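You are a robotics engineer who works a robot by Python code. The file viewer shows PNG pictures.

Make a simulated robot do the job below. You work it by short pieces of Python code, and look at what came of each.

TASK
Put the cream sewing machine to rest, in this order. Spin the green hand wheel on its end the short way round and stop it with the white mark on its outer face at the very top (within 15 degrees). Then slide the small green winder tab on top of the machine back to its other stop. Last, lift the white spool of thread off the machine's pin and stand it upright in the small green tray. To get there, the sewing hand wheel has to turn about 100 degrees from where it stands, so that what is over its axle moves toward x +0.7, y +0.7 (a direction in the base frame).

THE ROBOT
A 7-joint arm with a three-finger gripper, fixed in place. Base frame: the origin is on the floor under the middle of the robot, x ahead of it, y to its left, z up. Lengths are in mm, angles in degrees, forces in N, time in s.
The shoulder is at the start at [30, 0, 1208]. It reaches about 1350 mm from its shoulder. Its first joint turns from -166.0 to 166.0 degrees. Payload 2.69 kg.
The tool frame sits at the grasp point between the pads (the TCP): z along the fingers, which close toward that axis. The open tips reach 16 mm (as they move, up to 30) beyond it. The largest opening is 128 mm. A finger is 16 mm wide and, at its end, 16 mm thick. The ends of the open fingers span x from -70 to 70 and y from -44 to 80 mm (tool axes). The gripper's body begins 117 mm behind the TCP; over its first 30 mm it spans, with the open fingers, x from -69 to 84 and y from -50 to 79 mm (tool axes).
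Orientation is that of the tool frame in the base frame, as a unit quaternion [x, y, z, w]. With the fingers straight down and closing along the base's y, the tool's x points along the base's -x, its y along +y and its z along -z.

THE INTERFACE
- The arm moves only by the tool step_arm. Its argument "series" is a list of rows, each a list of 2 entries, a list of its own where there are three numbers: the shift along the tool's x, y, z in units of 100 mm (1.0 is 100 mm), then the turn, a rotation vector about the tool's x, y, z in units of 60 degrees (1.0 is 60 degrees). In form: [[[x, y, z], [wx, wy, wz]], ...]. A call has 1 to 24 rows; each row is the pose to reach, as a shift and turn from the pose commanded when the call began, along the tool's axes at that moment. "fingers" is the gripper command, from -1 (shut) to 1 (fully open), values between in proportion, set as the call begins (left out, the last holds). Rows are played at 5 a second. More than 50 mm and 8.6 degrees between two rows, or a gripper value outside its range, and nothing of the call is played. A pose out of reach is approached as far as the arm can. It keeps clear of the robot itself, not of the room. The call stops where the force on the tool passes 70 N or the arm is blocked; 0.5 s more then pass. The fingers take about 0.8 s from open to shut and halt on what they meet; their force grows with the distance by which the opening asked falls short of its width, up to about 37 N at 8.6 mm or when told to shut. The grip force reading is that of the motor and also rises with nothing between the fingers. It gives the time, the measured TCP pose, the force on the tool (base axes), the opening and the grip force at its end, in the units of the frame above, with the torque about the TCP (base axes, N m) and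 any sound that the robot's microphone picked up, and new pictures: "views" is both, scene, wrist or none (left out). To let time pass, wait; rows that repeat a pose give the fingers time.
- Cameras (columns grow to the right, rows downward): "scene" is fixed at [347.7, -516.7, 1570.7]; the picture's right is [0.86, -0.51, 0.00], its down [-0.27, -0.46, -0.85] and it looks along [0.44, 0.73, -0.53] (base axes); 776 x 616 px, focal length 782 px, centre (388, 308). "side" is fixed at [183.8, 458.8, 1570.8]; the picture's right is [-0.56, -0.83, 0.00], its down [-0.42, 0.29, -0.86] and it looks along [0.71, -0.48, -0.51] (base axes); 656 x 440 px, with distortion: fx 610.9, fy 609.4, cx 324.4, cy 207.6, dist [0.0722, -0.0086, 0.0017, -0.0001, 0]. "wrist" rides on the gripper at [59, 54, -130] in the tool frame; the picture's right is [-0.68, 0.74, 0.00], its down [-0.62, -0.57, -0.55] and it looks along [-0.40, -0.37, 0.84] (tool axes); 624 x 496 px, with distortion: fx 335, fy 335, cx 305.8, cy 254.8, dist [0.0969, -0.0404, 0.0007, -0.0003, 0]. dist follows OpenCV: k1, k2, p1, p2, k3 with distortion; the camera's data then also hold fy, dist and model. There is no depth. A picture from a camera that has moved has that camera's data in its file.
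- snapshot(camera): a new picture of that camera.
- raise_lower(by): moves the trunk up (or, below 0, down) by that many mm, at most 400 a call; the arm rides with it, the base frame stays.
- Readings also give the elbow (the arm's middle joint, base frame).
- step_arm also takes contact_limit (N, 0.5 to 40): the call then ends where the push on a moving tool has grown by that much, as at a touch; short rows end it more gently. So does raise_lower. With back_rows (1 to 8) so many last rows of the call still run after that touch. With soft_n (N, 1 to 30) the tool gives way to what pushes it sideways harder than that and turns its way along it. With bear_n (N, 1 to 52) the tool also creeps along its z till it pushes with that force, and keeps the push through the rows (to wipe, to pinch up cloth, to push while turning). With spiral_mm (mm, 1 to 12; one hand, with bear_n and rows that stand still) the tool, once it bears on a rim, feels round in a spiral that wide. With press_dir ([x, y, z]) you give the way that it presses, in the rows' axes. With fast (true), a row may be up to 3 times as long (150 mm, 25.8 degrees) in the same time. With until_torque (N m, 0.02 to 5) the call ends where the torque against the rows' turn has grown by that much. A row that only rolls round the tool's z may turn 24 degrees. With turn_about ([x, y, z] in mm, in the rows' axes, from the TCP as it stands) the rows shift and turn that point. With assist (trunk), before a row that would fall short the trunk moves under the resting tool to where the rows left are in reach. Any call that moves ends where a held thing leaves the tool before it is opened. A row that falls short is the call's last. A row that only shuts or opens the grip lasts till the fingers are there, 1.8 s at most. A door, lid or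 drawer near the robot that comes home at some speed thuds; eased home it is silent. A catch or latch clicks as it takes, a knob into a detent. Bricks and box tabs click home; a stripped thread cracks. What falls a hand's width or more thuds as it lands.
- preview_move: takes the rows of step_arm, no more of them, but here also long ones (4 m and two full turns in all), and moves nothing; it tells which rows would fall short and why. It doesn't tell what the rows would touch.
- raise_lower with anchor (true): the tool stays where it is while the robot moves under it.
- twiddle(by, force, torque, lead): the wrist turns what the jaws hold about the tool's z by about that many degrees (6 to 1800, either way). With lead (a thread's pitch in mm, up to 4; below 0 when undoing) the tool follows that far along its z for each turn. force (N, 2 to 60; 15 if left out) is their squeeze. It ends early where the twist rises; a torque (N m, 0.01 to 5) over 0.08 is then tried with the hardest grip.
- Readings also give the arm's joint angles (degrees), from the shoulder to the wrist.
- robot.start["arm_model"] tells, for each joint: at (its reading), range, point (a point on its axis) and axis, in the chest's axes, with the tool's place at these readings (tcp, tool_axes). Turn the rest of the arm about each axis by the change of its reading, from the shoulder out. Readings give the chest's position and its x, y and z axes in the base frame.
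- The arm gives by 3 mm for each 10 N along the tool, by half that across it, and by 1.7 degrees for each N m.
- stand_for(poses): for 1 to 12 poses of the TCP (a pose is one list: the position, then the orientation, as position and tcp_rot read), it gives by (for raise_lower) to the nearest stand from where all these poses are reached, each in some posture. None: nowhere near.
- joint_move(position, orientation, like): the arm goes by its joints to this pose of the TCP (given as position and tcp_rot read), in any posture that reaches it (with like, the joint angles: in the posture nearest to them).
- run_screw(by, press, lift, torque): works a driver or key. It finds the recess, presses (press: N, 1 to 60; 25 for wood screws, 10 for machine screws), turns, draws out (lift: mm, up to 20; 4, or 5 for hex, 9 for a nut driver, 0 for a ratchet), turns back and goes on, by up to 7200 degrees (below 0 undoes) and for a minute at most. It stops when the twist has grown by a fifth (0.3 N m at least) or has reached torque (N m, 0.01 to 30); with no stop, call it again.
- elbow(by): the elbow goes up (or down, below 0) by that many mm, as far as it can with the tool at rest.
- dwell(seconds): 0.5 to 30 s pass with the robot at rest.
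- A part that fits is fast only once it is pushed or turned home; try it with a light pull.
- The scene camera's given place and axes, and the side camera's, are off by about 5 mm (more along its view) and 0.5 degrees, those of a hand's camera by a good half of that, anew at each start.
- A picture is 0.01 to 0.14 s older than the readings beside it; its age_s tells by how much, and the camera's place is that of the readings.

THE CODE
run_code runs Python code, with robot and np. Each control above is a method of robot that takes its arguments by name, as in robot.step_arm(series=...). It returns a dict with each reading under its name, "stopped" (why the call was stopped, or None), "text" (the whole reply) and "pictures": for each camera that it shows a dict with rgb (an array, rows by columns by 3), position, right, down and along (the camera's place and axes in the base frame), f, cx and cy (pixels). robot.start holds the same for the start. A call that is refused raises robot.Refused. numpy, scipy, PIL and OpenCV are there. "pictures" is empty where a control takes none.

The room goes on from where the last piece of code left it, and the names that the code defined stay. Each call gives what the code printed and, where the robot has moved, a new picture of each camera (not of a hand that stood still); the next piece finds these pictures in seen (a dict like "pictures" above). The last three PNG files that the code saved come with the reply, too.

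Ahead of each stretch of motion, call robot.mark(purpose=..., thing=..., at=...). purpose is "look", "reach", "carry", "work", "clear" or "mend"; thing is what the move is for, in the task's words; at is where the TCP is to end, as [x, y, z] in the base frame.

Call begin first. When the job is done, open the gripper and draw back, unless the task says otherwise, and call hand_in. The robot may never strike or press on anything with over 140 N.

Request:
begin()

```text
The code runs in /workdir/runs/start0.
t: 0.0
position: [744.1, -183.8, 1317.8]
tcp_rot: [0.0, 1.0, 0.0, 0.0]
ft_force: [-0.3, -0.4, -0.1]
moment: [0.0, -0.02, 0.01]
gripper_width: 127.9
finger_force: 0.1
joint angles: [14.4, 12.3, 17.8, 75.9, 0.0, 74.1, -14.4]
elbow: [260.4, -57.5, 1692.4]
trunk travel left (down, up): [-155.0, 195.0]
chest position: [-0.8, -0.2, 1207.3]
chest axes: [[1.0, 0.0, -0.0001], [0.0, 1.0, 0.0], [0.0001, 0.0, 1.0]]
at 0 s; pictures: scene, wrist, side
```

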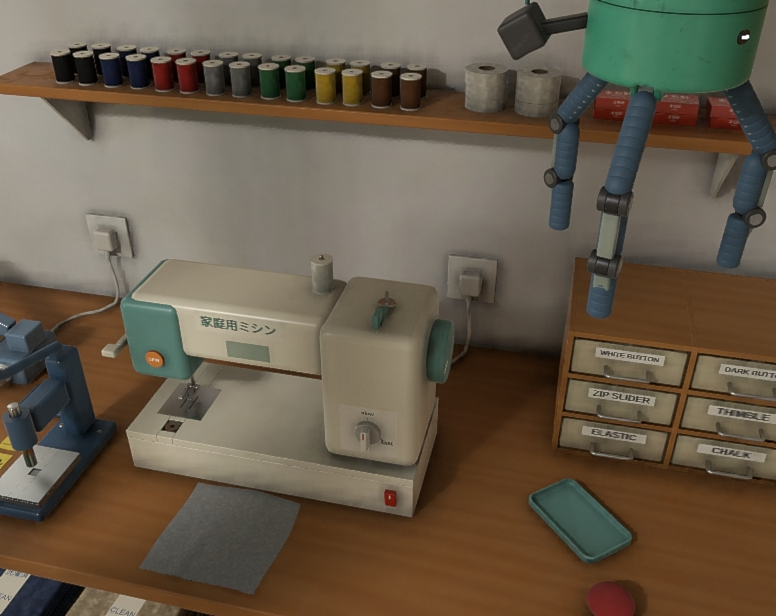

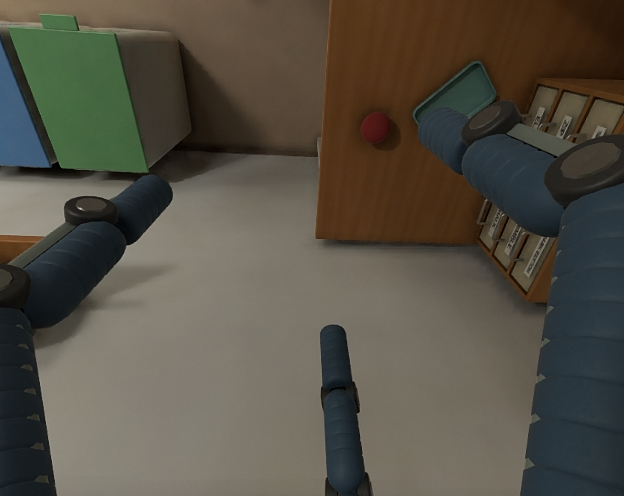

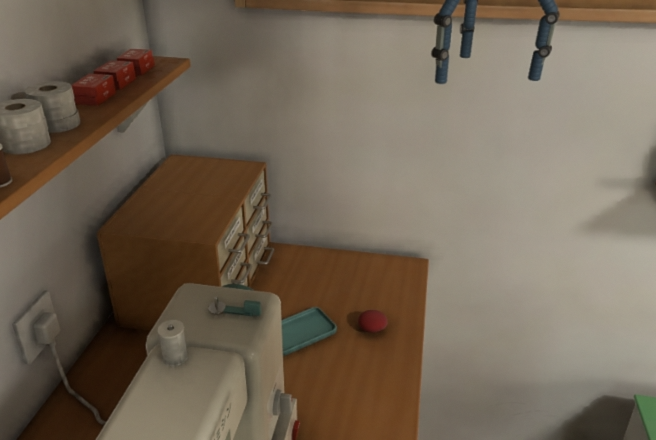

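```python
import cv2, json
from PIL import Image
S=robot.start
for k,v in S.items():
    if k!='pictures': print(k, v)
for k,p in S['pictures'].items():
    print(k,{a:b for a,b in p.items() if a!='rgb'})
def crop(p,box,s,name):
    im=Image.fromarray(np.asarray(p['rgb']).astype(np.uint8)).crop(box)
    im=im.resize((im.width*s,im.height*s),Image.BICUBIC); im.save(name)
P0=S['pictures']
crop(P0['scene'],(290,230,490,420),5,'a.png')
crop(P0['side'],(130,260,350,440),5,'b.png')
```

```text
stopped None
text t: 0.0
position: [744.1, -183.8, 1317.8]
tcp_rot: [0.0, 1.0, 0.0, 0.0]
ft_force: [-0.3, -0.4, -0.1]
moment: [0.0, -0.02, 0.01]
gripper_width: 127.9
finger_force: 0.1
joint angles: [14.4, 12.3, 17.8, 75.9, 0.0, 74.1, -14.4]
elbow: [260.4, -57.5, 1692.4]
trunk travel left (down, up): [-155.0, 195.0]
chest position: [-0.8, -0.2, 1207.3]
chest axes: [[1.0, 0.0, -0.0001], [0.0, 1.0, 0.0], [0.0001, 0.0, 1.0]]
t 0.0
position [744.1, -183.8, 1317.8]
tcp_rot [0.0, 1.0, 0.0, 0.0]
ft_force [-0.3, -0.4, -0.1]
moment [0.0, -0.02, 0.01]
gripper_width 127.9
finger_force 0.1
joint angles [14.4, 12.3, 17.8, 75.9, 0.0, 74.1, -14.4]
elbow [260.4, -57.5, 1692.4]
trunk travel left (down, up) [-155.0, 195.0]
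chest position [-0.8, -0.2, 1207.3]
chest axes [[1.0, 0.0, -0.0001], [0.0, 1.0, 0.0], [0.0001, 0.0, 1.0]]
arm_model {'at': [14.37, 12.26, 17.76, 75.87, 0.0, 74.1, -14.37], 'range': [[-164.0, 164.0], [-84.0, 118.0], [-26.0, 95.0], [2.0, 147.0], [-164.0, 164.0], [-115.0, 115.0], [-172.0, 172.0]], 'point': [[29.9, 0.0, -177.7], [29.9, 0.0, 0.3], [86.5, -14.5, 269.6], [257.8, -58.4, 485.7], [421.5, -100.3, 484.4], [743.8, -183.0, 389.7], [743.8, -183.0, 319.7]], 'axis': [[0.0001, 0.0, -1.0], [0.2482, 0.9687, 0.0], [0.2482, 0.9687, 0.0], [0.2482, 0.9687, 0.0], [0.9317, -0.2388, -0.2738], [0.2482, 0.9687, 0.0], [0.0001, -0.0001, -1.0]], 'slides': [False, False, False, False, False, False, False], 'tcp': [743.9, -183.0, 109.7], 'tool_axes': [[-1.0, 0.0, -0.0001], [0.0, 1.0, -0.0001], [0.0001, -0.0001, -1.0]]}
scene {'position': array([ 347.7, -516.7, 1570.7]), 'right': array([ 0.8577, -0.5142,  0.    ]), 'down': array([-0.2736, -0.4564, -0.8467]), 'along': array([ 0.4353,  0.7262, -0.5321]), 'f': 781.5, 'cx': 388.0, 'cy': 308.0, 'age_s': 0.108}
wrist {'position': array([ 684.5, -127.1, 1446.7]), 'right': array([ 6.767e-01,  7.363e-01, -4.000e-04]), 'down': array([ 0.6154, -0.5653,  0.5493]), 'along': array([ 0.4043, -0.3719, -0.8356]), 'f': 335.0, 'cx': 305.8, 'cy': 254.8, 'fy': 335.0, 'dist': array([ 0.0969, -0.0404,  0.0007, -0.0003,  0.    ]), 'model': 'radial', 'age_s': 0.131}
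side {'position': array([ 183.8,  458.8, 1570.8]), 'right': array([-0.563 , -0.8264,  0.    ]), 'down': array([-0.4225,  0.2879, -0.8594]), 'along': array([ 0.7103, -0.4839, -0.5113]), 'f': 610.9, 'cx': 324.4, 'cy': 207.6, 'fy': 609.4, 'dist': array([ 0.0722, -0.0086,  0.0017, -0.0001,  0.    ]), 'model': 'radial', 'age_s': 0.11}
at 0 s; pictures: a.png, b.png
```

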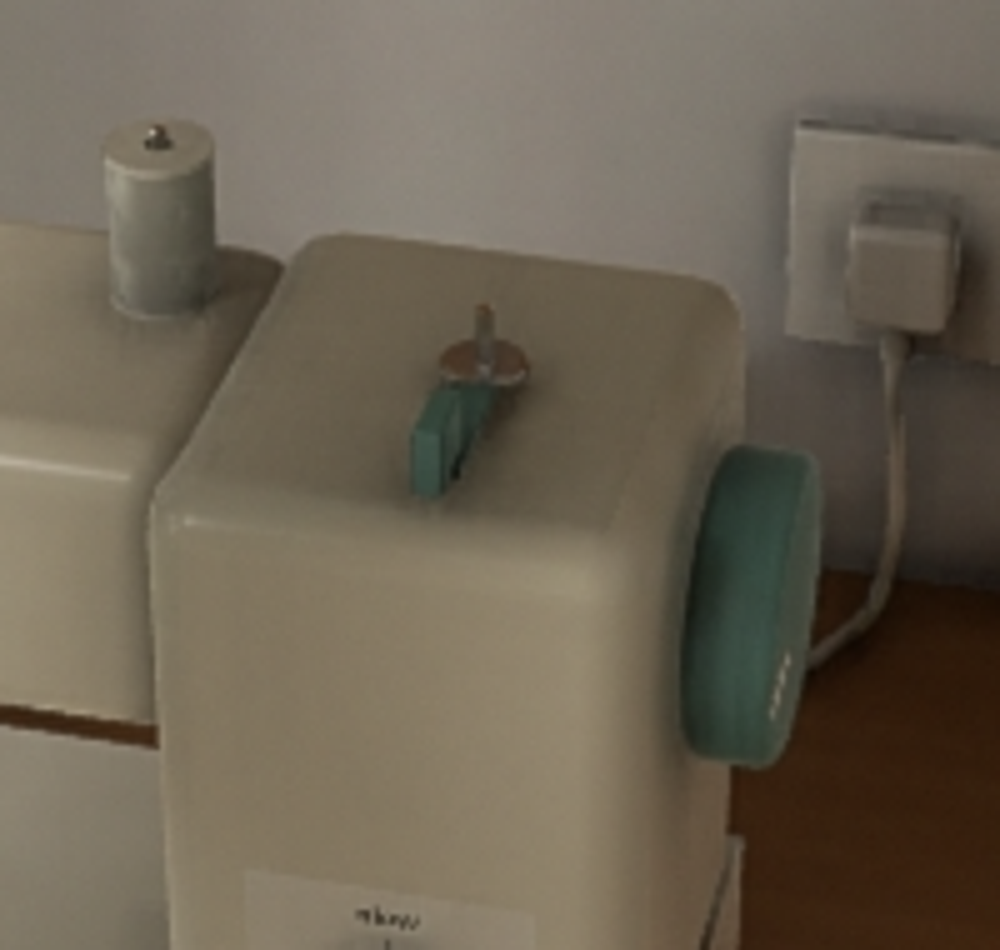

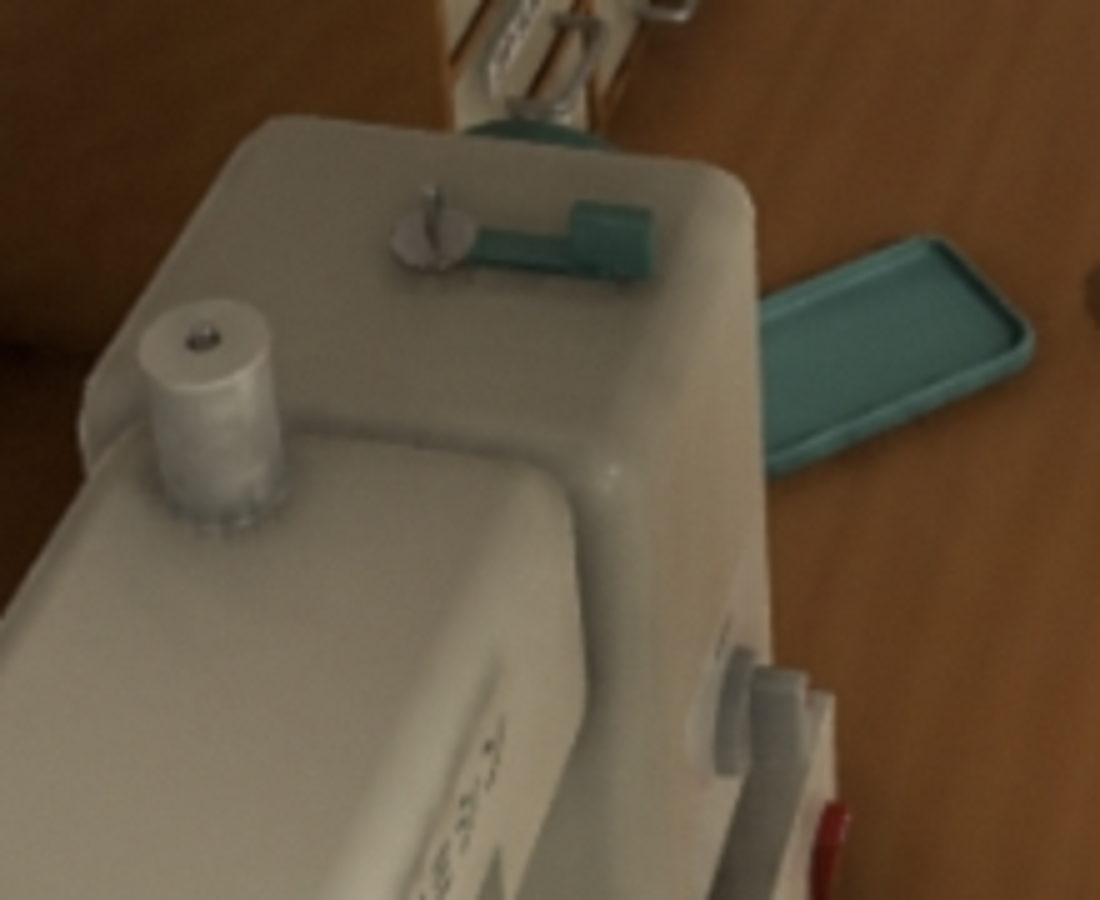

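```python
from scipy.spatial.transform import Rotation as Rot
def ray(p,u,v):
    fx=p['f']; fy=p.get('fy',fx)
    K=np.array([[fx,0,p['cx']],[0,fy,p['cy']],[0,0,1.]])
    d=np.array(p.get('dist',np.zeros(5)),float)
    xy=cv2.undistortPoints(np.array([[[u,v]]],float),K,d)[0,0]
    r=np.array(p['right'])*xy[0]+np.array(p['down'])*xy[1]+np.array(p['along'])
    return np.array(p['position'],float), r/np.linalg.norm(r)
def proj(p,X):
    X=np.atleast_2d(np.array(X,float))-np.array(p['position'])
    R=np.array([p['right'],p['down'],p['along']])
    fx=p['f']; fy=p.get('fy',fx)
    K=np.array([[fx,0,p['cx']],[0,fy,p['cy']],[0,0,1.]])
    d=np.array(p.get('dist',np.zeros(5)),float)
    return cv2.projectPoints((X@R.T).reshape(-1,1,3),np.zeros(3),np.zeros(3),K,d)[0].reshape(-1,2)
def tri(*obs):
    A=np.zeros((3,3));b=np.zeros(3);rs=[]
    for p,u,v in obs:
        o,r=ray(p,u,v);M=np.eye(3)-np.outer(r,r);A+=M;b+=M@o;rs.append((o,M))
    X=np.linalg.solve(A,b)
    return X.round(1),[round(float(np.linalg.norm(M@(X-o))),1) for o,M in rs]
def onz(p,u,v,z):
    o,r=ray(p,u,v);return o+r*(z-o[2])/r[2]
sc,sd,wr=P0['scene'],P0['side'],P0['wrist']
A=lambda x,y:(sc,290+(x+.5)/5-.5,230+(y+.5)/5-.5)
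B=lambda x,y:(sd,130+(x+.5)/5-.5,260+(y+.5)/5-.5)
print('spool top',tri(A(158,146),B(203,343)))
print('pin top',tri(A(157,127),B(203,328)))
print('winder pin top',tri(A(484,307),B(431,190)))
print('winder disc',tri(A(484,362),B(433,238)))
print('tab outer top',tri(A(427,432),B(652,211)))
print('tab inner top',tri(A(447,392),B(574,204)))
print('tab outer bottom',tri(A(428,497),B(650,272)))
print('red',tri((sc,610,600),(sd,373,321),(wr,376,128)))
crop(sc,(500,450,660,616),6,'a.png')
crop(sd,(260,280,420,380),6,'b.png')
crop(wr,(340,30,540,200),5,'c.png')
```

```text
spool top (array([ 735.8,  300.2, 1081.6]), [0.6, 0.6])
pin top (array([ 735.4,  300. , 1086.9]), [0.1, 0.1])
winder pin top (array([ 787.1,  220.6, 1056.7]), [0.2, 0.2])
winder disc (array([ 787.7,  221.2, 1040. ]), [0.1, 0.1])
tab outer top (array([ 745.5,  177.3, 1056.9]), [0.4, 0.4])
tab inner top (array([ 760.1,  192.3, 1056. ]), [0.7, 0.7])
tab outer bottom (array([ 746.3,  178.8, 1036.7]), [0.2, 0.2])
red (array([ 887.6, -132.8,  772.2]), [2.6, 3.3, 0.9])
at 0 s; pictures: a.png, b.png, c.png
```

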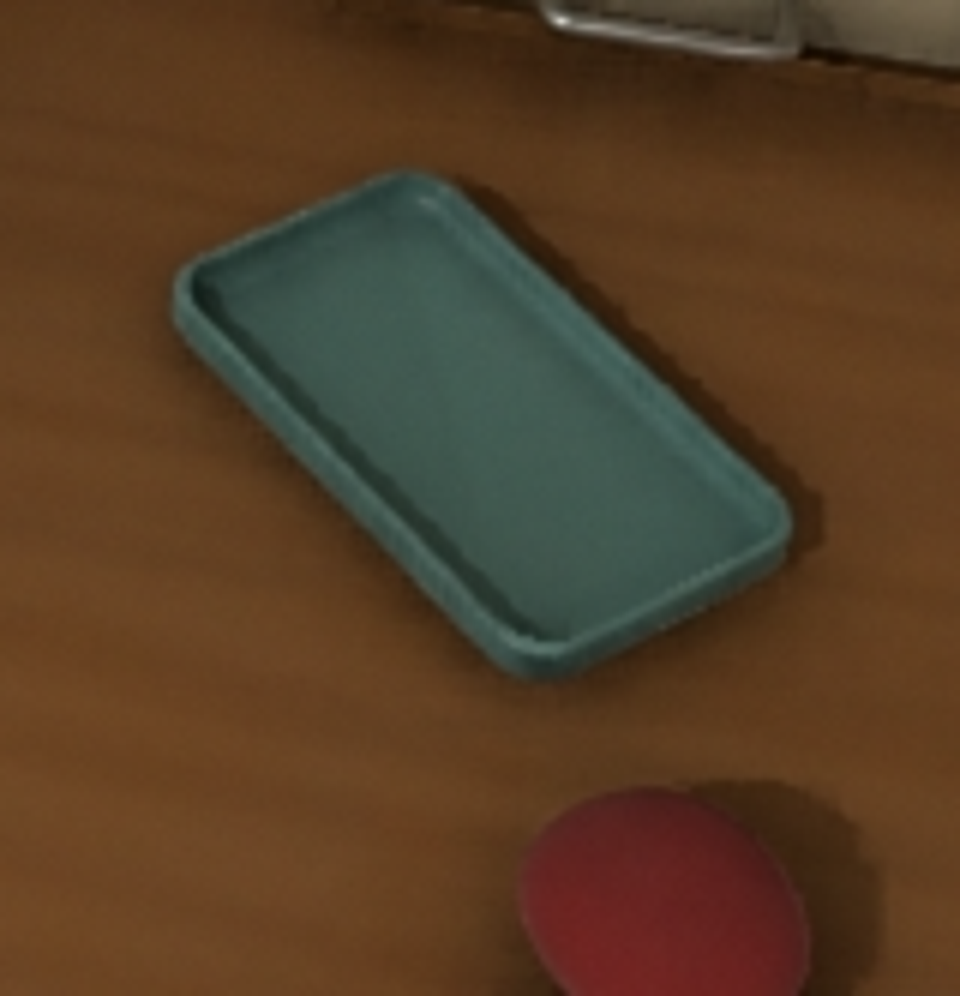

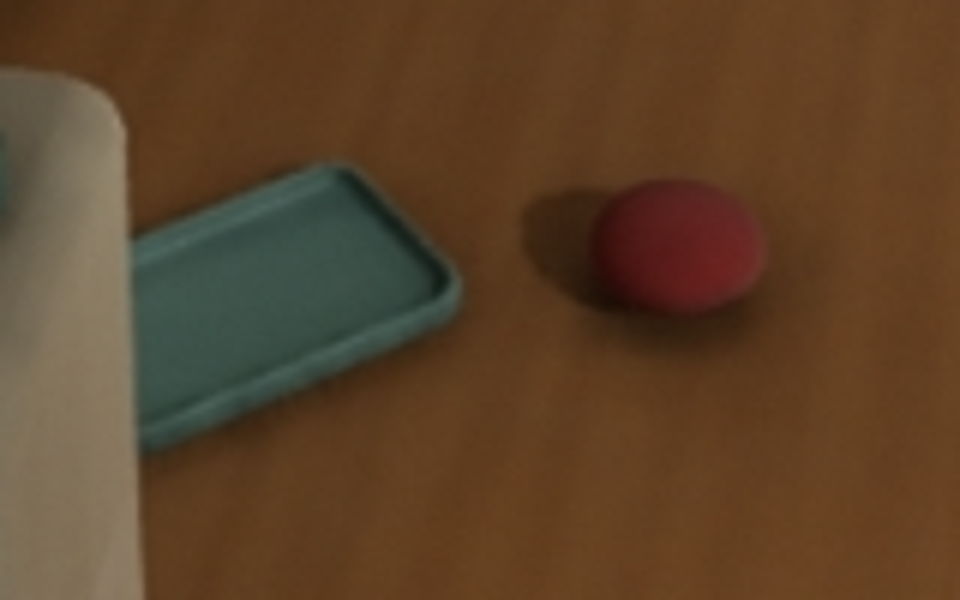

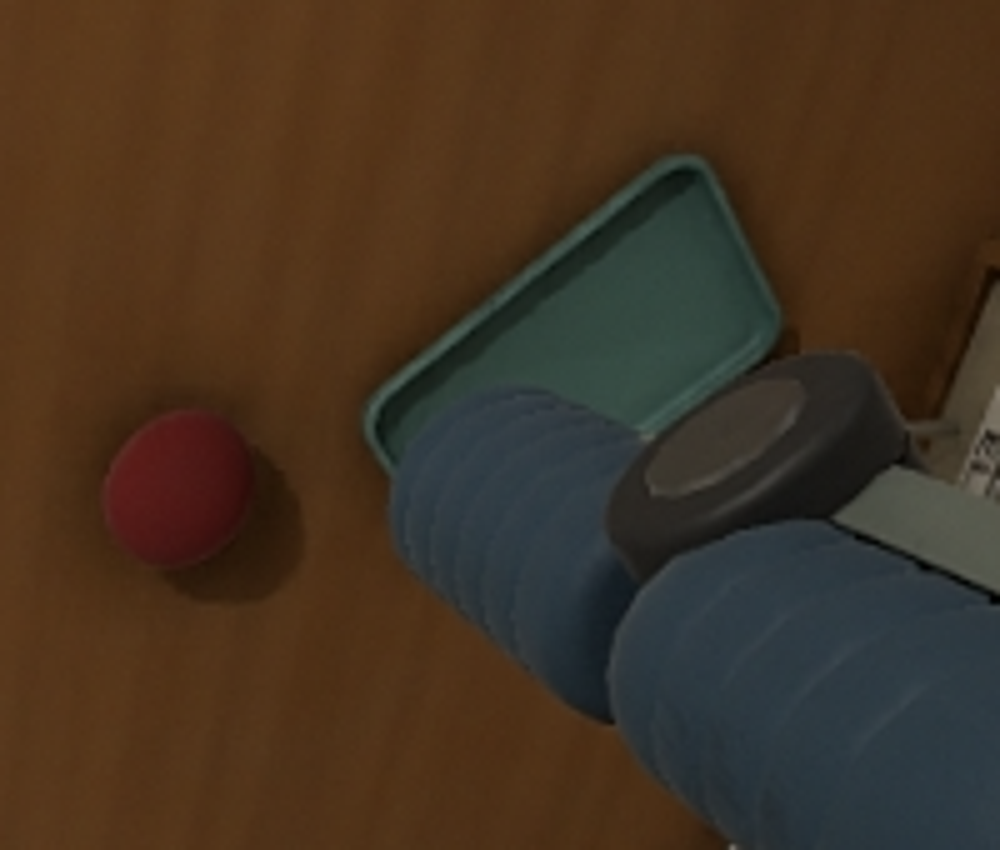

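```python
def mk(p,x0,y0,s): return lambda x,y:(p,x0+(x+.5)/s-.5,y0+(y+.5)/s-.5)
a=mk(sc,500,450,6);b=mk(sd,260,280,6);c=mk(wr,340,30,5)
print('tray c1',tri(a(530,650),b(455,285),c(366,420)))
print('tray c2',tri(a(788,520),b(338,165)))
print('tray c3',tri(a(180,285),c(690,158)))
print('tray c4',tri(a(415,175),c(778,330)))
print('table corner',tri((sd,428,260),(wr,316,238)))
print('drawer box top front-left',tri((sc,566,335),(sd,216,247)))
print('drawer box top back-left',tri((sc,576,258),(sd,100,234)))
for n,uv in dict(base_fr=(413,517),base_fl=(135,466),drawer_bl=(553,452)).items(): print(n,onz(sc,*uv,752))
def avg(cam,n=12):
    ps=[robot.snapshot(camera=cam)['pictures'][cam] for _ in range(n)]
    p=dict(ps[-1]);p['rgb']=np.mean([np.asarray(q['rgb'],float) for q in ps],0);return p
sca=avg('scene');sda=avg('side')
def crop(p,box,s,name,g=1.0,pts=None):
    im=Image.fromarray(np.clip(np.asarray(p['rgb'],float)*g,0,255).astype(np.uint8)).crop(box)
    im=im.resize((im.width*s,im.height*s),Image.BICUBIC)
    if pts is not None:
        im=np.array(im)
        for u,v in proj(p,pts):
            cv2.circle(im,(int(round((u-box[0]+.5)*s-.5)),int(round((v-box[1]+.5)*s-.5))),2,(255,0,0),-1)
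        im=Image.fromarray(im)
    im.save(name)
crop(sca,(405,305,475,395),12,'a.png',1.6)
crop(sca,(355,275,415,340),14,'b.png',1.6)
crop(sda,(195,275,275,330),14,'c.png',1.6)
```

```text
tray c1 (array([917. , -67.1, 764.6]), [0.8, 0.6, 1.3])
tray c2 (array([990.1, -68.9, 763.8]), [1.2, 1.2])
tray c3 (array([921.6,  55.5, 764. ]), [0.3, 0.3])
tray c4 (array([992.4,  53.6, 765. ]), [0.1, 0.1])
table corner (array([1005.7, -390.2,  741.2]), [1.0, 1.0])
drawer box top front-left (array([1014.5,  119.9,  968.8]), [0.5, 0.5])
drawer box top back-left (array([1169. ,  271.5,  972. ]), [2.6, 2.6])
base_fr [768.16608045 117.60667726 752.        ]
base_fl [466.80759843 415.04780206 752.        ]
drawer_bl [1021.08176793  118.09083985  752.        ]
at 0 s; pictures: a.png, b.png, c.png
```

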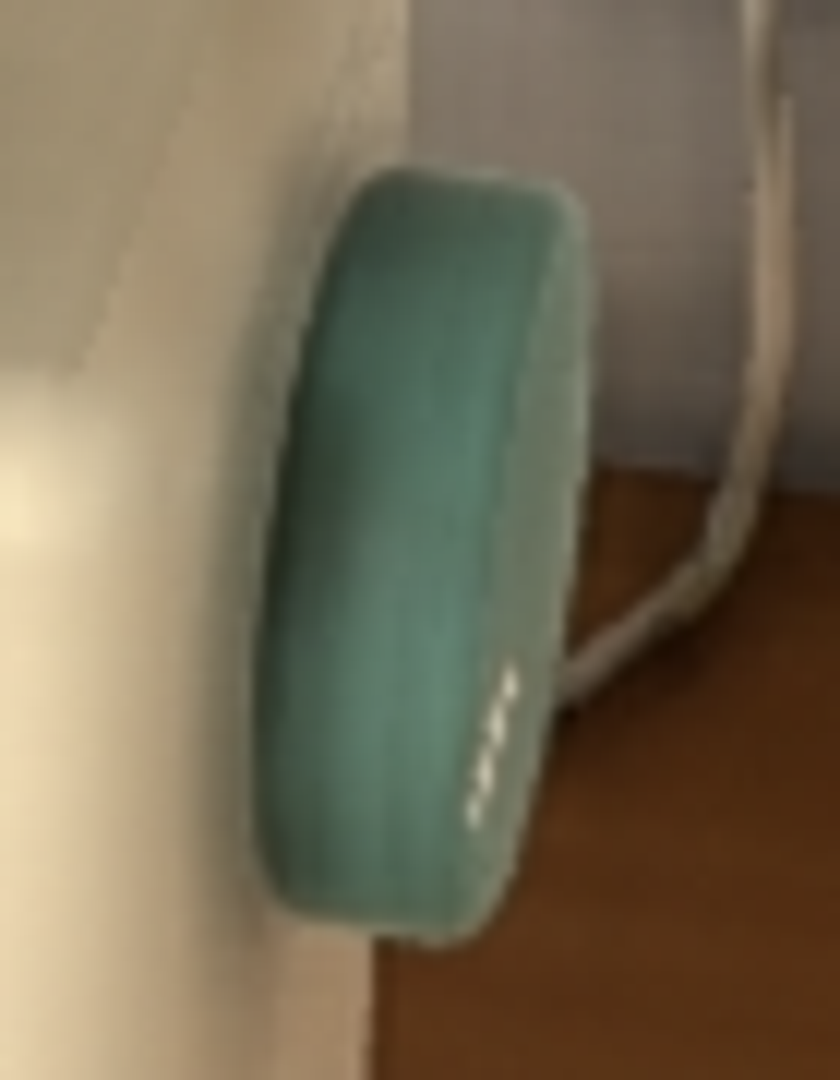

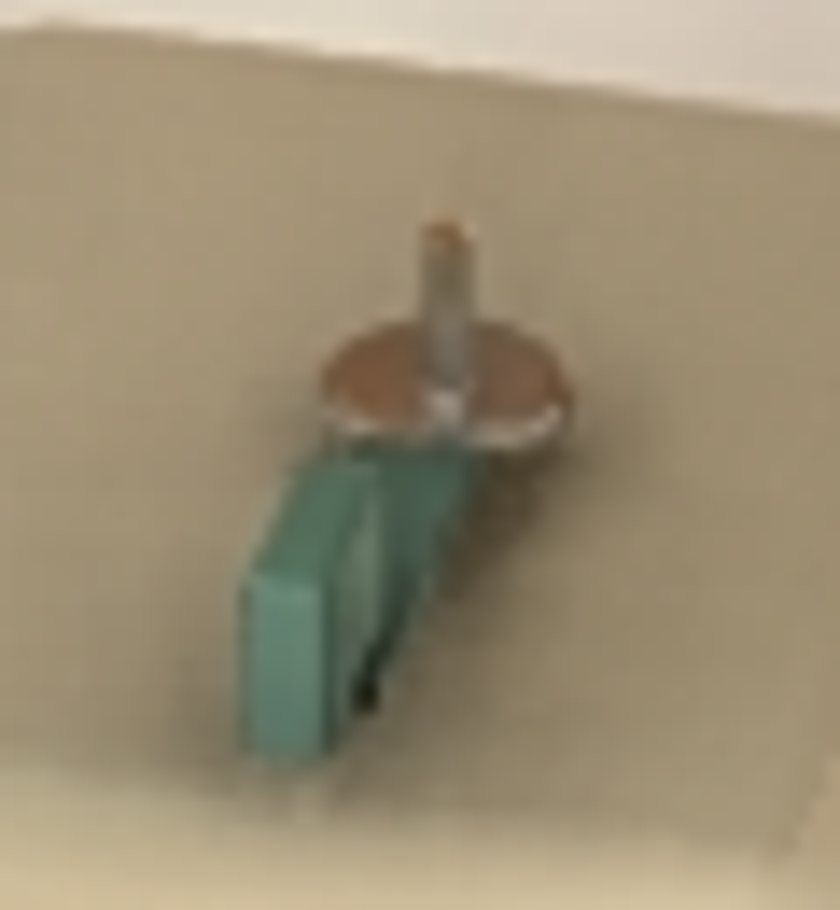

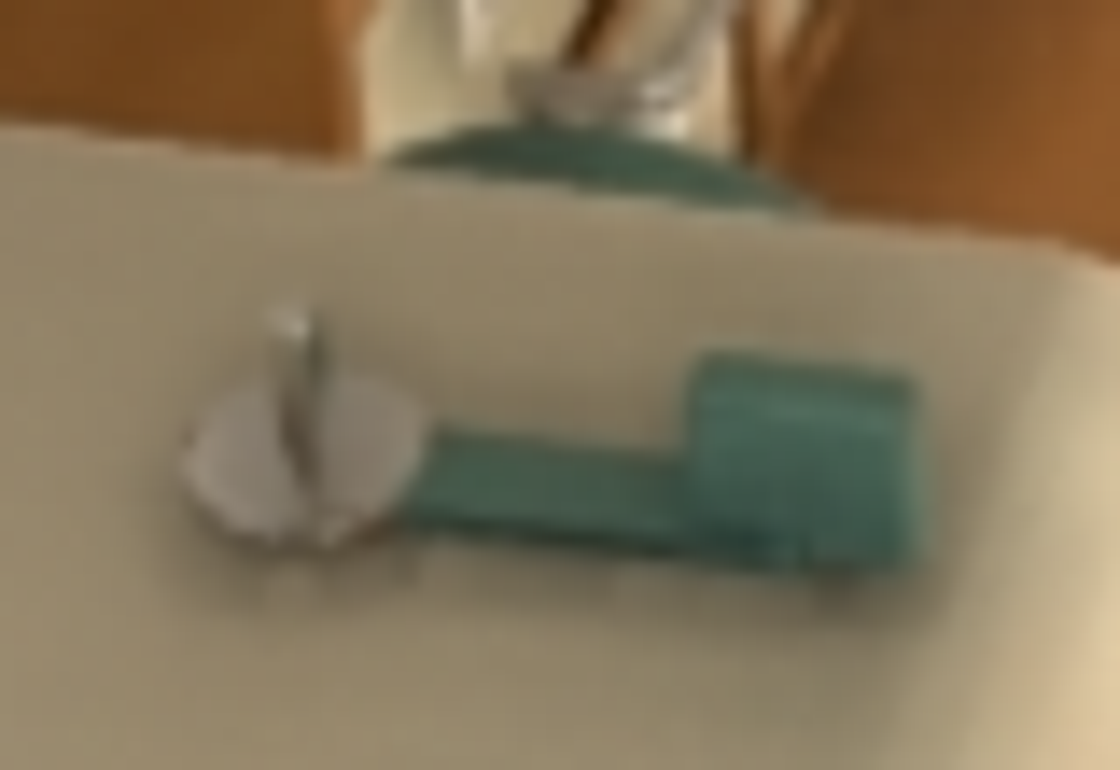

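```python
from scipy.optimize import least_squares
from scipy.spatial import ConvexHull
a=mk(sc,405,305,12);c=mk(sd,195,275,14)
sil_sc=[a(*q)[1:] for q in [(400,168),(470,172),(540,180),(583,215),(596,320),(590,450),(575,590),(550,740),(522,850),(490,920),(440,945),(370,932),(300,918),(258,860),(252,750),(262,600),(285,450),(320,300),(355,205)]]
sil_sd=[c(*q)[1:] for q in [(400,152),(470,130),(560,122),(650,134),(730,160),(800,198)]]
def frame(yaw):
    e1=np.array([np.cos(yaw),np.sin(yaw),0]);e2=np.array([-np.sin(yaw),np.cos(yaw),0]);return e1,e2
ez=np.array([0,0,1.])
def cyl(C,r,t,yaw,n=90):
    e1,e2=frame(yaw);th=np.linspace(0,2*np.pi,n,endpoint=False)
    ring=np.outer(np.cos(th),e2)+np.outer(np.sin(th),ez)
    return np.vstack([C+(r-1.5)*ring,C+r*ring-1.5*e1,C+r*ring-(t-1.5)*e1,C+(r-1.5)*ring-t*e1])
def sd_hull(p,pts,q):
    h=ConvexHull(proj(p,pts));E=h.equations
    return [np.max(E[:,:2]@np.array(x)+E[:,2]) for x in q]
def res(x):
    pts=cyl(x[:3],x[3],x[4],x[5]);return sd_hull(sc,pts,sil_sc)+sd_hull(sd,pts,sil_sd)
f=least_squares(res,[840,165,985,42,24,np.radians(-44.6)],x_scale=[1,1,1,1,1,.02]);print(f.x,np.degrees(f.x[5]),np.round(f.fun,2))
f2=least_squares(lambda x:res(np.r_[x,np.radians(-44.6)]),f.x[:5]);print(f2.x,np.round(f2.fun,2))
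e1,e2=frame(np.radians(-44.6));W=f2.x[:3]
M=lambda X:np.array([np.dot(X,e1),np.dot(X,e2),X[2]]).round(1)
print('wheel',M(W),'spindle',M([787.4,220.9,1040]),'tab',M([745.5,177.3,1057]),M([760.1,192.3,1056]),'spool',M([735.6,300.1,1081.6]),'box',M([1014.5,119.9,969]),M([1169,271.5,972]))
def Rw(roll,z=None):
    z=-e1 if z is None else z
    y=ez-np.dot(ez,z)*z;y/=np.linalg.norm(y);x=np.cross(y,z)
    return Rot.from_matrix(np.c_[x,y,z])*Rot.from_rotvec([0,0,np.radians(roll)])
for roll in [-100,-50,0,50,100]:
    R=Rw(roll);print(roll,'cam',M(R.apply([59,54,-130])),robot.stand_for(poses=[list(W+5*e1)+list(R.as_quat())])['text'])
```

```text
[ 8.47526919e+02  1.61994616e+02  9.74975764e+02  4.17304370e+01
  2.23228356e+01 -7.93670454e-01] -45.47396736381448 [-0.05  0.43  0.57 -0.37 -0.13  0.03  0.2   0.34  0.28 -0.08  0.18  0.01
 -0.24 -0.18  0.02  0.16  0.1  -0.02 -0.09 -0.63 -0.41 -0.11  0.05  0.15
  0.09]
[848.13689171 162.26259984 974.69819841  41.7376923   22.99567655] [-0.01  0.42  0.51 -0.35  0.06  0.22  0.32  0.31  0.09 -0.42  0.27  0.04
 -0.26 -0.06  0.19  0.3   0.13 -0.18 -0.42 -0.66 -0.38 -0.07  0.08  0.17
  0.1 ]
wheel [490.  711.1 974.7] spindle [ 405.5  710.2 1040. ] tab [ 406.3  649.7 1057. ] [ 406.2  670.6 1056. ] spool [ 313.1  730.2 1081.6] box [638.2 797.7 969. ] [ 641.7 1014.1  972. ]
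-100 cam [130.  -42.9 -67.5] by: None
-50 cam [130.  -79.3 -10.5] by: None
0 cam [130. -59.  54.] by: None
50 cam [130.    3.4  79.9] by: None
100 cam [130.   63.4  48.7] by: None
at 0 s; pictures: scene, wrist, side
```

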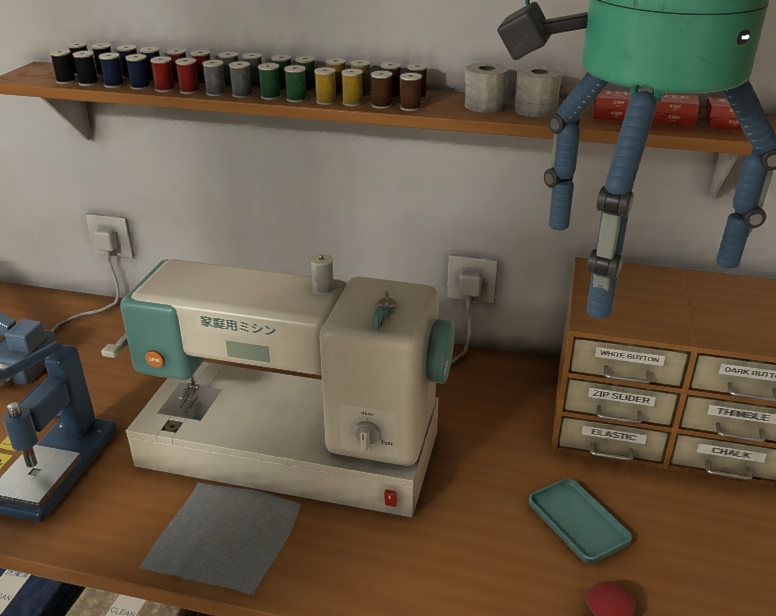

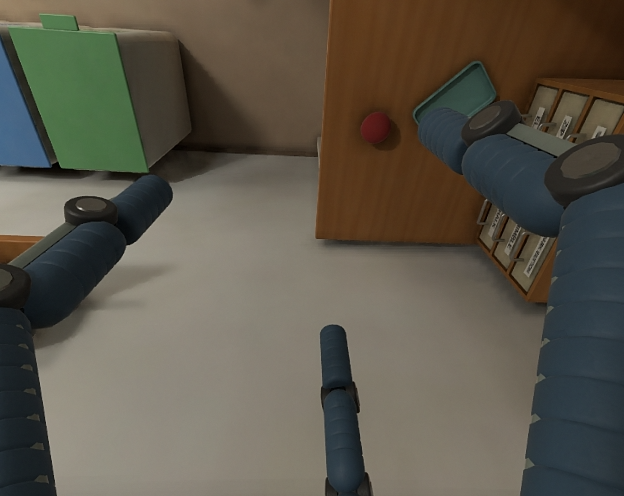

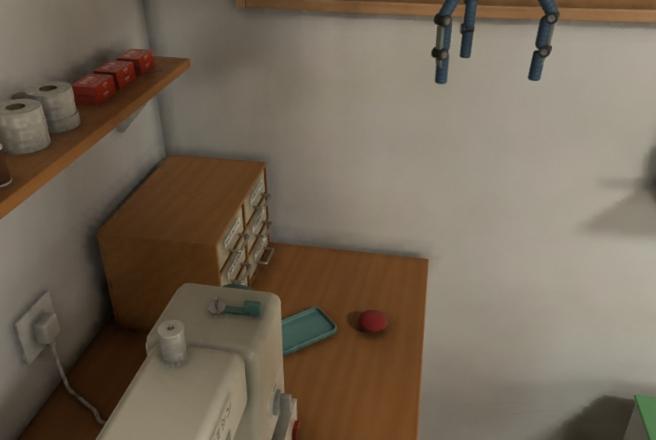

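```python
AM=S['arm_model'];q0=np.array(AM['at']);rng=np.array(AM['range']);PT=np.array(AM['point']);AX=np.array(AM['axis']);AX/=np.linalg.norm(AX,axis=1)[:,None]
CH=np.array(S['chest position'])
def fk(q,dz=0,all=False):
    R=np.eye(3);t=np.zeros(3);pts=[]
    for i in range(7):
        pts.append(R@PT[i]+t+CH+[0,0,dz])
        Ri=Rot.from_rotvec(AX[i]*np.radians(q[i]-q0[i])).as_matrix()
        t=t+R@(PT[i]-Ri@PT[i]);R=R@Ri
    p=R@np.array(AM['tcp'])+t+CH+[0,0,dz];Rt=R@np.array(AM['tool_axes']).T
    return (p,Rt,np.array(pts)) if all else (p,Rt)
print(fk(q0))
for dz in [-155,-75,0,100,195]:
    best=None
    for k in range(8):
        qi=q0.copy() if k==0 else rng[:,0]+np.random.rand(7)*(rng[:,1]-rng[:,0])
        def r(q):
            p,R=fk(q,dz);return np.r_[(p-(W+5*e1)),20*(R[:,2]+e1)]
        f=least_squares(r,qi,bounds=(rng[:,0],rng[:,1]),max_nfev=80)
        if best is None or f.cost<best.cost:best=f
    p,R,pts=fk(best.x,dz,True);print(dz,best.x.round(0),np.degrees(np.arccos(-R[:,2]@e1)).round(1),M(R[:,2]*100),p.round(),pts[3].round(),pts[5].round())
```

```text
(array([ 743.1, -183.2, 1317. ]), array([[-1.e+00,  0.e+00,  1.e-04],
       [ 0.e+00,  1.e+00, -1.e-04],
       [-1.e-04, -1.e-04, -1.e+00]]))
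-155 [  4.  69.  -9.  62.  61. 115. -56.] 15.5 [-96.4  22.  -15.2] [852. 159. 975.] [ 546.  -40. 1249.] [1000.  -75. 1017.]
-75 [  4.  76.  -9.  58.  59. 115. -41.] 13.8 [-97.1  18.9 -14.4] [852. 159. 975.] [ 566.  -38. 1269.] [1008.  -70. 1015.]
0 [  4.  83.  -9.  53.  58. 115. -35.] 12.7 [-97.6  17.  -13.8] [852. 159. 975.] [ 578.  -37. 1280.] [1013.  -67. 1013.]
100 [  4.  92.  -9.  44.  57. 115. -16.] 12.3 [-97.7  16.3 -13.7] [852. 159. 975.] [ 582.  -37. 1284.] [1014.  -66. 1013.]
195 [   4.  104.   -9.   30. -122. -115.  170.] 13.7 [-97.2  18.5 -14.8] [852. 159. 975.] [ 566.  -38. 1270.] [1009.  -69. 1016.]
at 0 s; pictures: none, as the robot has not moved
```

```python
def onplane(p,u,v,n,d):
    o,r=ray(p,u,v);return o+r*(d-o@n)/(r@n)
# shelf front edge: line along e1
def line_e1(obs):
    A_=[];b_=[]
    for p,u,v in obs:
        o,r=ray(p,u,v);n=np.cross(r,e1);n/=np.linalg.norm(n);A_.append([n@e2,n[2]]);b_.append(n@o)
    return np.linalg.lstsq(np.array(A_),np.array(b_),rcond=None)[:2]
print('shelf',line_e1([(sc,100,100),(sc,500,126),(sd,190,60),(sd,0,205)]))
print('wall',M(onz(sc,520,353,750)))
a=mk(sc,405,305,12)
for q in [(513,668),(472,825)]:
    print('mark',M(onplane(*a(*q),e1,W@e1+.5))-M(W))
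# mark fit
def mres(x):
    d=-e2*np.cos(x[0])+ez*np.sin(x[0])
    return np.r_[proj(sc,W+d*x[1]+.5*e1)[0]-a(513,668)[1:],proj(sc,W+d*x[2]+.5*e1)[0]-a(472,825)[1:]]
f=least_squares(mres,[0,20,38]);print(np.degrees(f.x[0]),f.x[1:],f.fun)
R0=Rot.from_quat(S['tcp_rot']);p0=np.array(S['position'])
def tips(p,R,w,z): return np.array([p+R.apply([(w/2+8)*np.cos(t),(w/2+8)*np.sin(t),z]) for t in np.radians([90,210,330])])
pts=np.vstack([tips(p0,R0,128,z) for z in (16,0,-25,-65)])
crop(sca,(480,0,776,340),3,'a.png',1.5,pts);crop(sda,(410,0,580,100),6,'b.png',1.5,pts)
def Rgrip(th,a=80,out=90):
    th=np.radians(th);a=np.radians(a);d=-e2*np.cos(th)+ez*np.sin(th)
    z=-(d*np.sin(a)+e1*np.cos(a));y=e1*np.sin(a)-d*np.cos(a);x=np.cross(y,z)
    return Rot.from_matrix(np.c_[x,y,z])*Rot.from_rotvec([0,0,np.radians(90-out)])
def ik(p,R,qi,dz=0):
    def r(q):
        pp,RR=fk(q,dz);return np.r_[pp-p,300*Rot.from_matrix(RR@R.as_matrix().T).as_rotvec(),.02*(q-qi)]
    f=least_squares(r,np.clip(qi,rng[:,0]+.01,rng[:,1]-.01),bounds=(rng[:,0],rng[:,1]));return f.x,np.linalg.norm(f.fun[:6])
for out in (90,210,330):
    q=q0.copy()
    for th in (100,75,50,25,0):
        R=Rgrip(th,80,out);q,e=ik(W+20*e1,R,q);print(out,th,q.round(),round(e,1),round(np.degrees((R*R0.inv()).magnitude())))
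```

```text
shelf (array([ 931.74196739, 1204.53317047]), array([57.68234836]))
wall [ 570. 1053.  750.]
mark [  0.5 -14.6  -3. ]
mark [  0.5 -38.9  -6.5]
-10.248863873553875 [15.1932475  38.91957106] [-0.08179797 -0.02060855  0.03139943  0.00791092]
90 100 [ -9.  45.  19.  59.   2.  71. 144.] 0.0 136
90 75 [ -4.  32.  29.  70.  24.  47. 122.] 0.0 134
90 50 [ 1. 19. 49. 69. 64. 40. 80.] 0.0 134
90 25 [ 5. 16. 65. 63. 97. 54. 45.] 0.0 137
90 0 [  7.  24.  71.  54. 114.  76.  28.] 0.0 142
210 100 [-9. 45. 19. 59.  2. 71. 24.] 0.0 21
210 75 [-4. 31. 29. 70. 24. 47.  2.] 0.0 22
210 50 [  1.  19.  50.  68.  64.  40. -40.] 0.0 42
210 25 [  5.  16.  65.  62.  97.  54. -74.] 0.0 66
210 0 [  7.  24.  72.  54. 114.  76. -92.] 0.0 90
330 100 [ -9.  45.  20.  58.   2.  71. -96.] 0.0 105
330 75 [  -4.   31.   30.   70.   24.   47. -118.] 0.0 108
330 50 [   1.   19.   50.   68.   63.   40. -159.] 0.0 114
330 25 [   5.    5.   95.   29.   82.   54. -172.] 21.5 124
330 0 [   8.   27.   95.    2.   94.   74. -172.] 103.1 136
at 0 s; pictures: a.png, b.png
```

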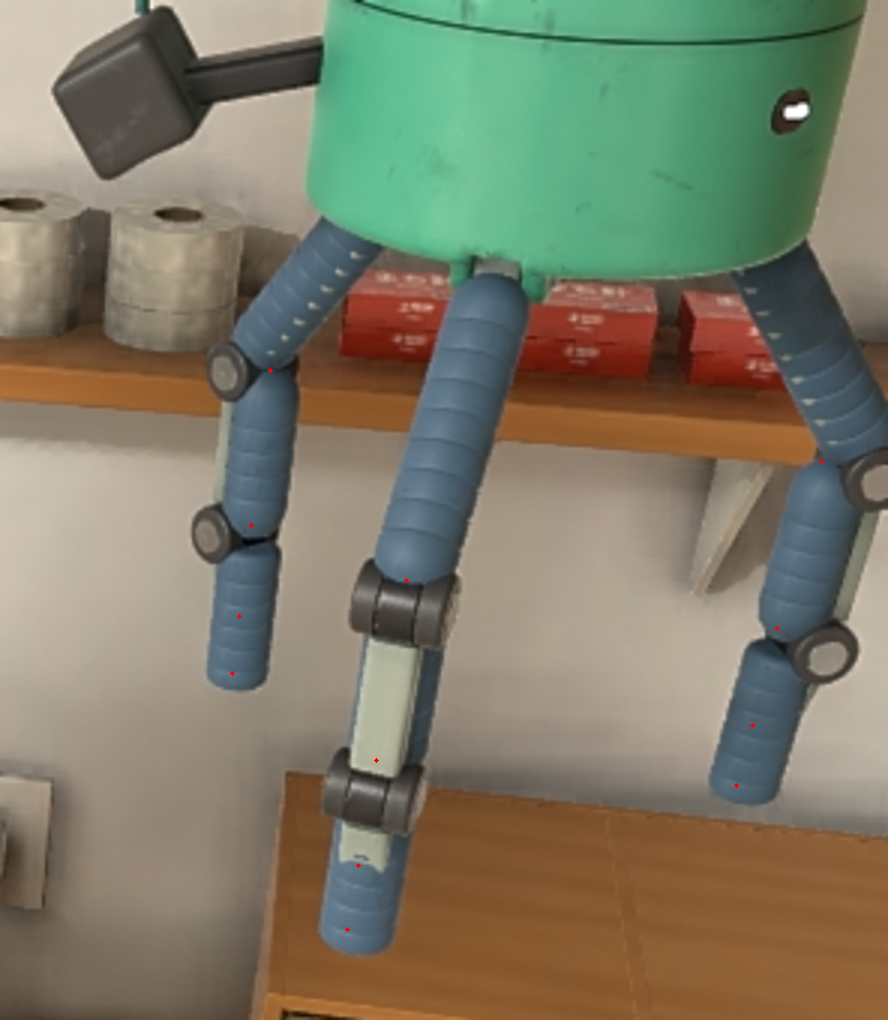

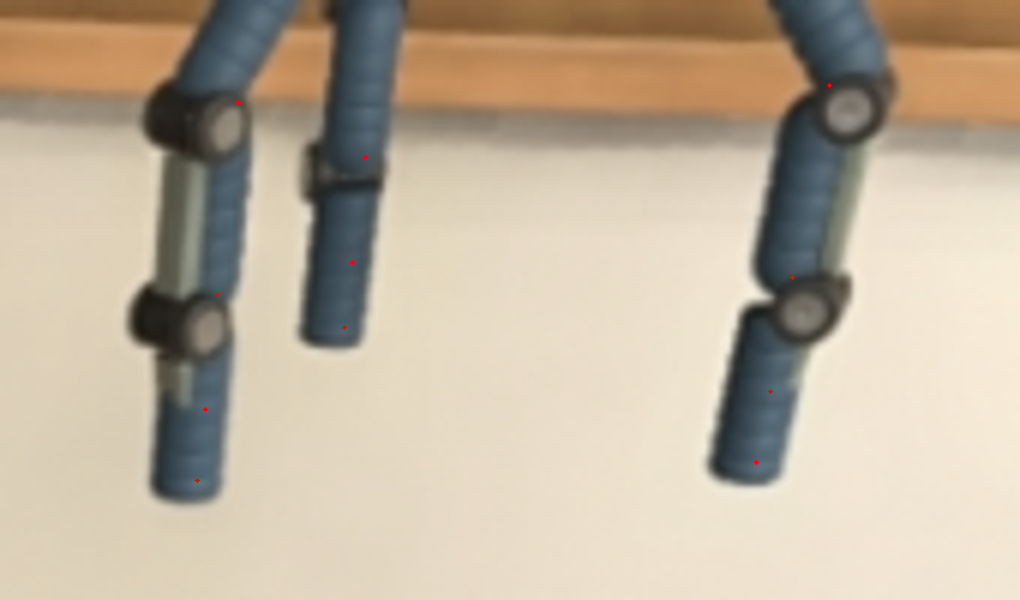

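```python
from scipy.spatial.transform import Slerp
Bv=lambda a,b,c:a*e1+b*e2+c*ez
cmd=[p0.copy(),R0]
def rows_of(poses):
    p,R=cmd
    return [[list(map(float,R.inv().apply(q-p)/100)),list(map(float,np.degrees((R.inv()*Q).as_rotvec())/60))] for q,Q in poses]
def show(r):
    print('stop:',r['stopped'],'| M',M(np.array(r['position'])),'F',M(np.array(r['ft_force'])),'T',M(np.array(r['moment'])*100)/100,'w',r['gripper_width'],'gf',r['finger_force'],'q',r['joint angles'])
    for l in r['text'].split('\n'):
        if not l.startswith(('t:','position','tcp_rot','ft_force','moment','gripper_w','finger_f','joint a','elbow','trunk tr','chest')): print('  >',l)
def play(poses,**kw):
    global last
    r=robot.step_arm(series=rows_of(poses),**kw);last=r
    if r['stopped']: cmd[:]=[np.array(r['position']),Rot.from_quat(r['tcp_rot'])]
    else: cmd[:]=[np.array(poses[-1][0]),poses[-1][1]]
    show(r);return r
def ease(n):
    t=np.arange(1,n+1)/n;return .5*t+.5*(3*t*t-2*t**3)
def line(p,R,n,via=None):
    sl=Slerp([0,1],Rot.concatenate([cmd[1],R]));out=[]
    C=[cmd[0]]+list(via or [])+[np.array(p)]
    from math import comb
    k=len(C)-1
    for s in np.clip(ease(n),0,1):
        out.append((sum(comb(k,i)*s**i*(1-s)**(k-i)*C[i] for i in range(k+1)),sl(s)))
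    return out
def chk(poses):
    pp=[tuple(cmd)]+poses
    print('max step',max(np.linalg.norm(pp[i+1][0]-pp[i][0]) for i in range(len(poses))).round(1),max(np.degrees((pp[i+1][1]*pp[i][1].inv()).magnitude()) for i in range(len(poses))).round(1))
    t=robot.preview_move(series=rows_of(poses));print(t['text']);return t
def grip_pose(th,inset=9):
    R=Rgrip(th,80,90);return W-inset*e1-R.apply([0,-28.7,12]),R
pg,Rg=grip_pose(-5);print(M(pg))
pre=pg+Bv(22,-65,0)
path=line(pre,Rg,23)
t=chk(path);print({k:v for k,v in t.items() if k!='text'})
```

```text
[511.3 704.2 974.1]
max step 24.0 7.8
every row is in reach
{'stopped': None, 'every row is in reach': '', 'pictures': {}}
at 0 s; pictures: scene, wrist, side
```

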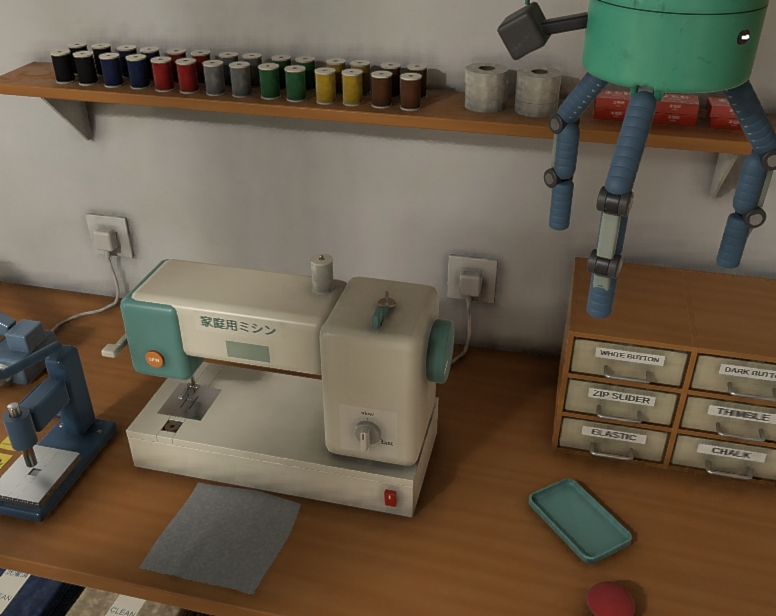

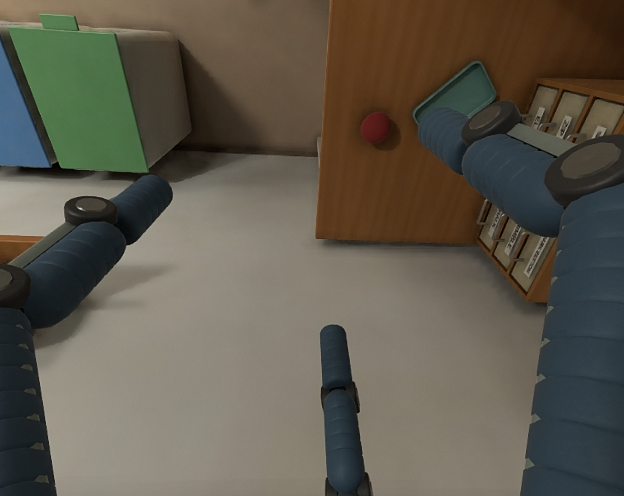

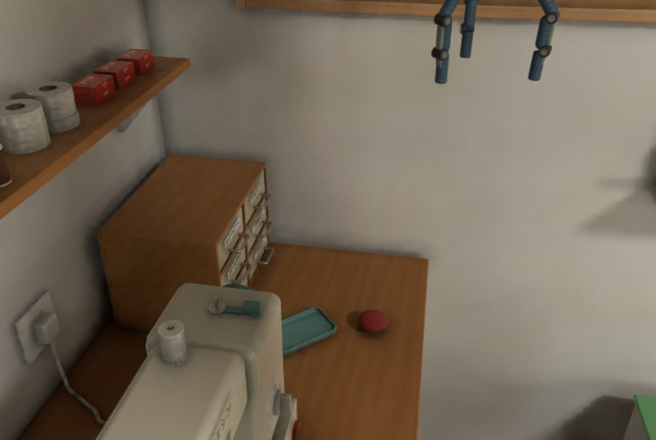

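```python
q=q0.copy();qs=[]
for p_,R_ in path:
    q,e=ik(p_,R_,q);qs.append(q)
qs=np.array(qs);print(qs[::3].round())
assert qs[:,5].min()>20
robot.mark(purpose='reach',thing='green hand wheel',at=[float(x) for x in pg])
r=play(path,fingers=0.8)
w1=avg('wrist',6);s1=avg('scene',6);d1=avg('side',6)
crop(w1,(180,60,460,340),4,'a.png',1.5,cyl(W,41.7,23,np.radians(-44.6),24))
```

```text
[[ 15.  14.  18.  75.   2.  76. -13.]
 [ 16.  18.  18.  73.  11.  80.  -7.]
 [ 18.  23.  19.  72.  24.  84.   0.]
 [ 19.  28.  21.  73.  40.  85.   7.]
 [ 20.  32.  25.  76.  58.  84.  11.]
 [ 19.  35.  29.  80.  76.  83.  13.]
 [ 17.  38.  33.  83.  94.  85.  14.]
 [ 14.  42.  36.  84. 108.  88.  15.]]
stop: None | M [531.8 640.5 973.6] F [0.8 0.1 0. ] T [-0.007  0.007  0.03 ] w 114.6 gf 0.1 q [12.9, 42.0, 36.5, 84.4, 112.2, 88.6, 15.2]
  > joints allow a turn about the tool's z of: [160.0, -200.0]
at 5 s; pictures: scene, wrist, side, a.png
```

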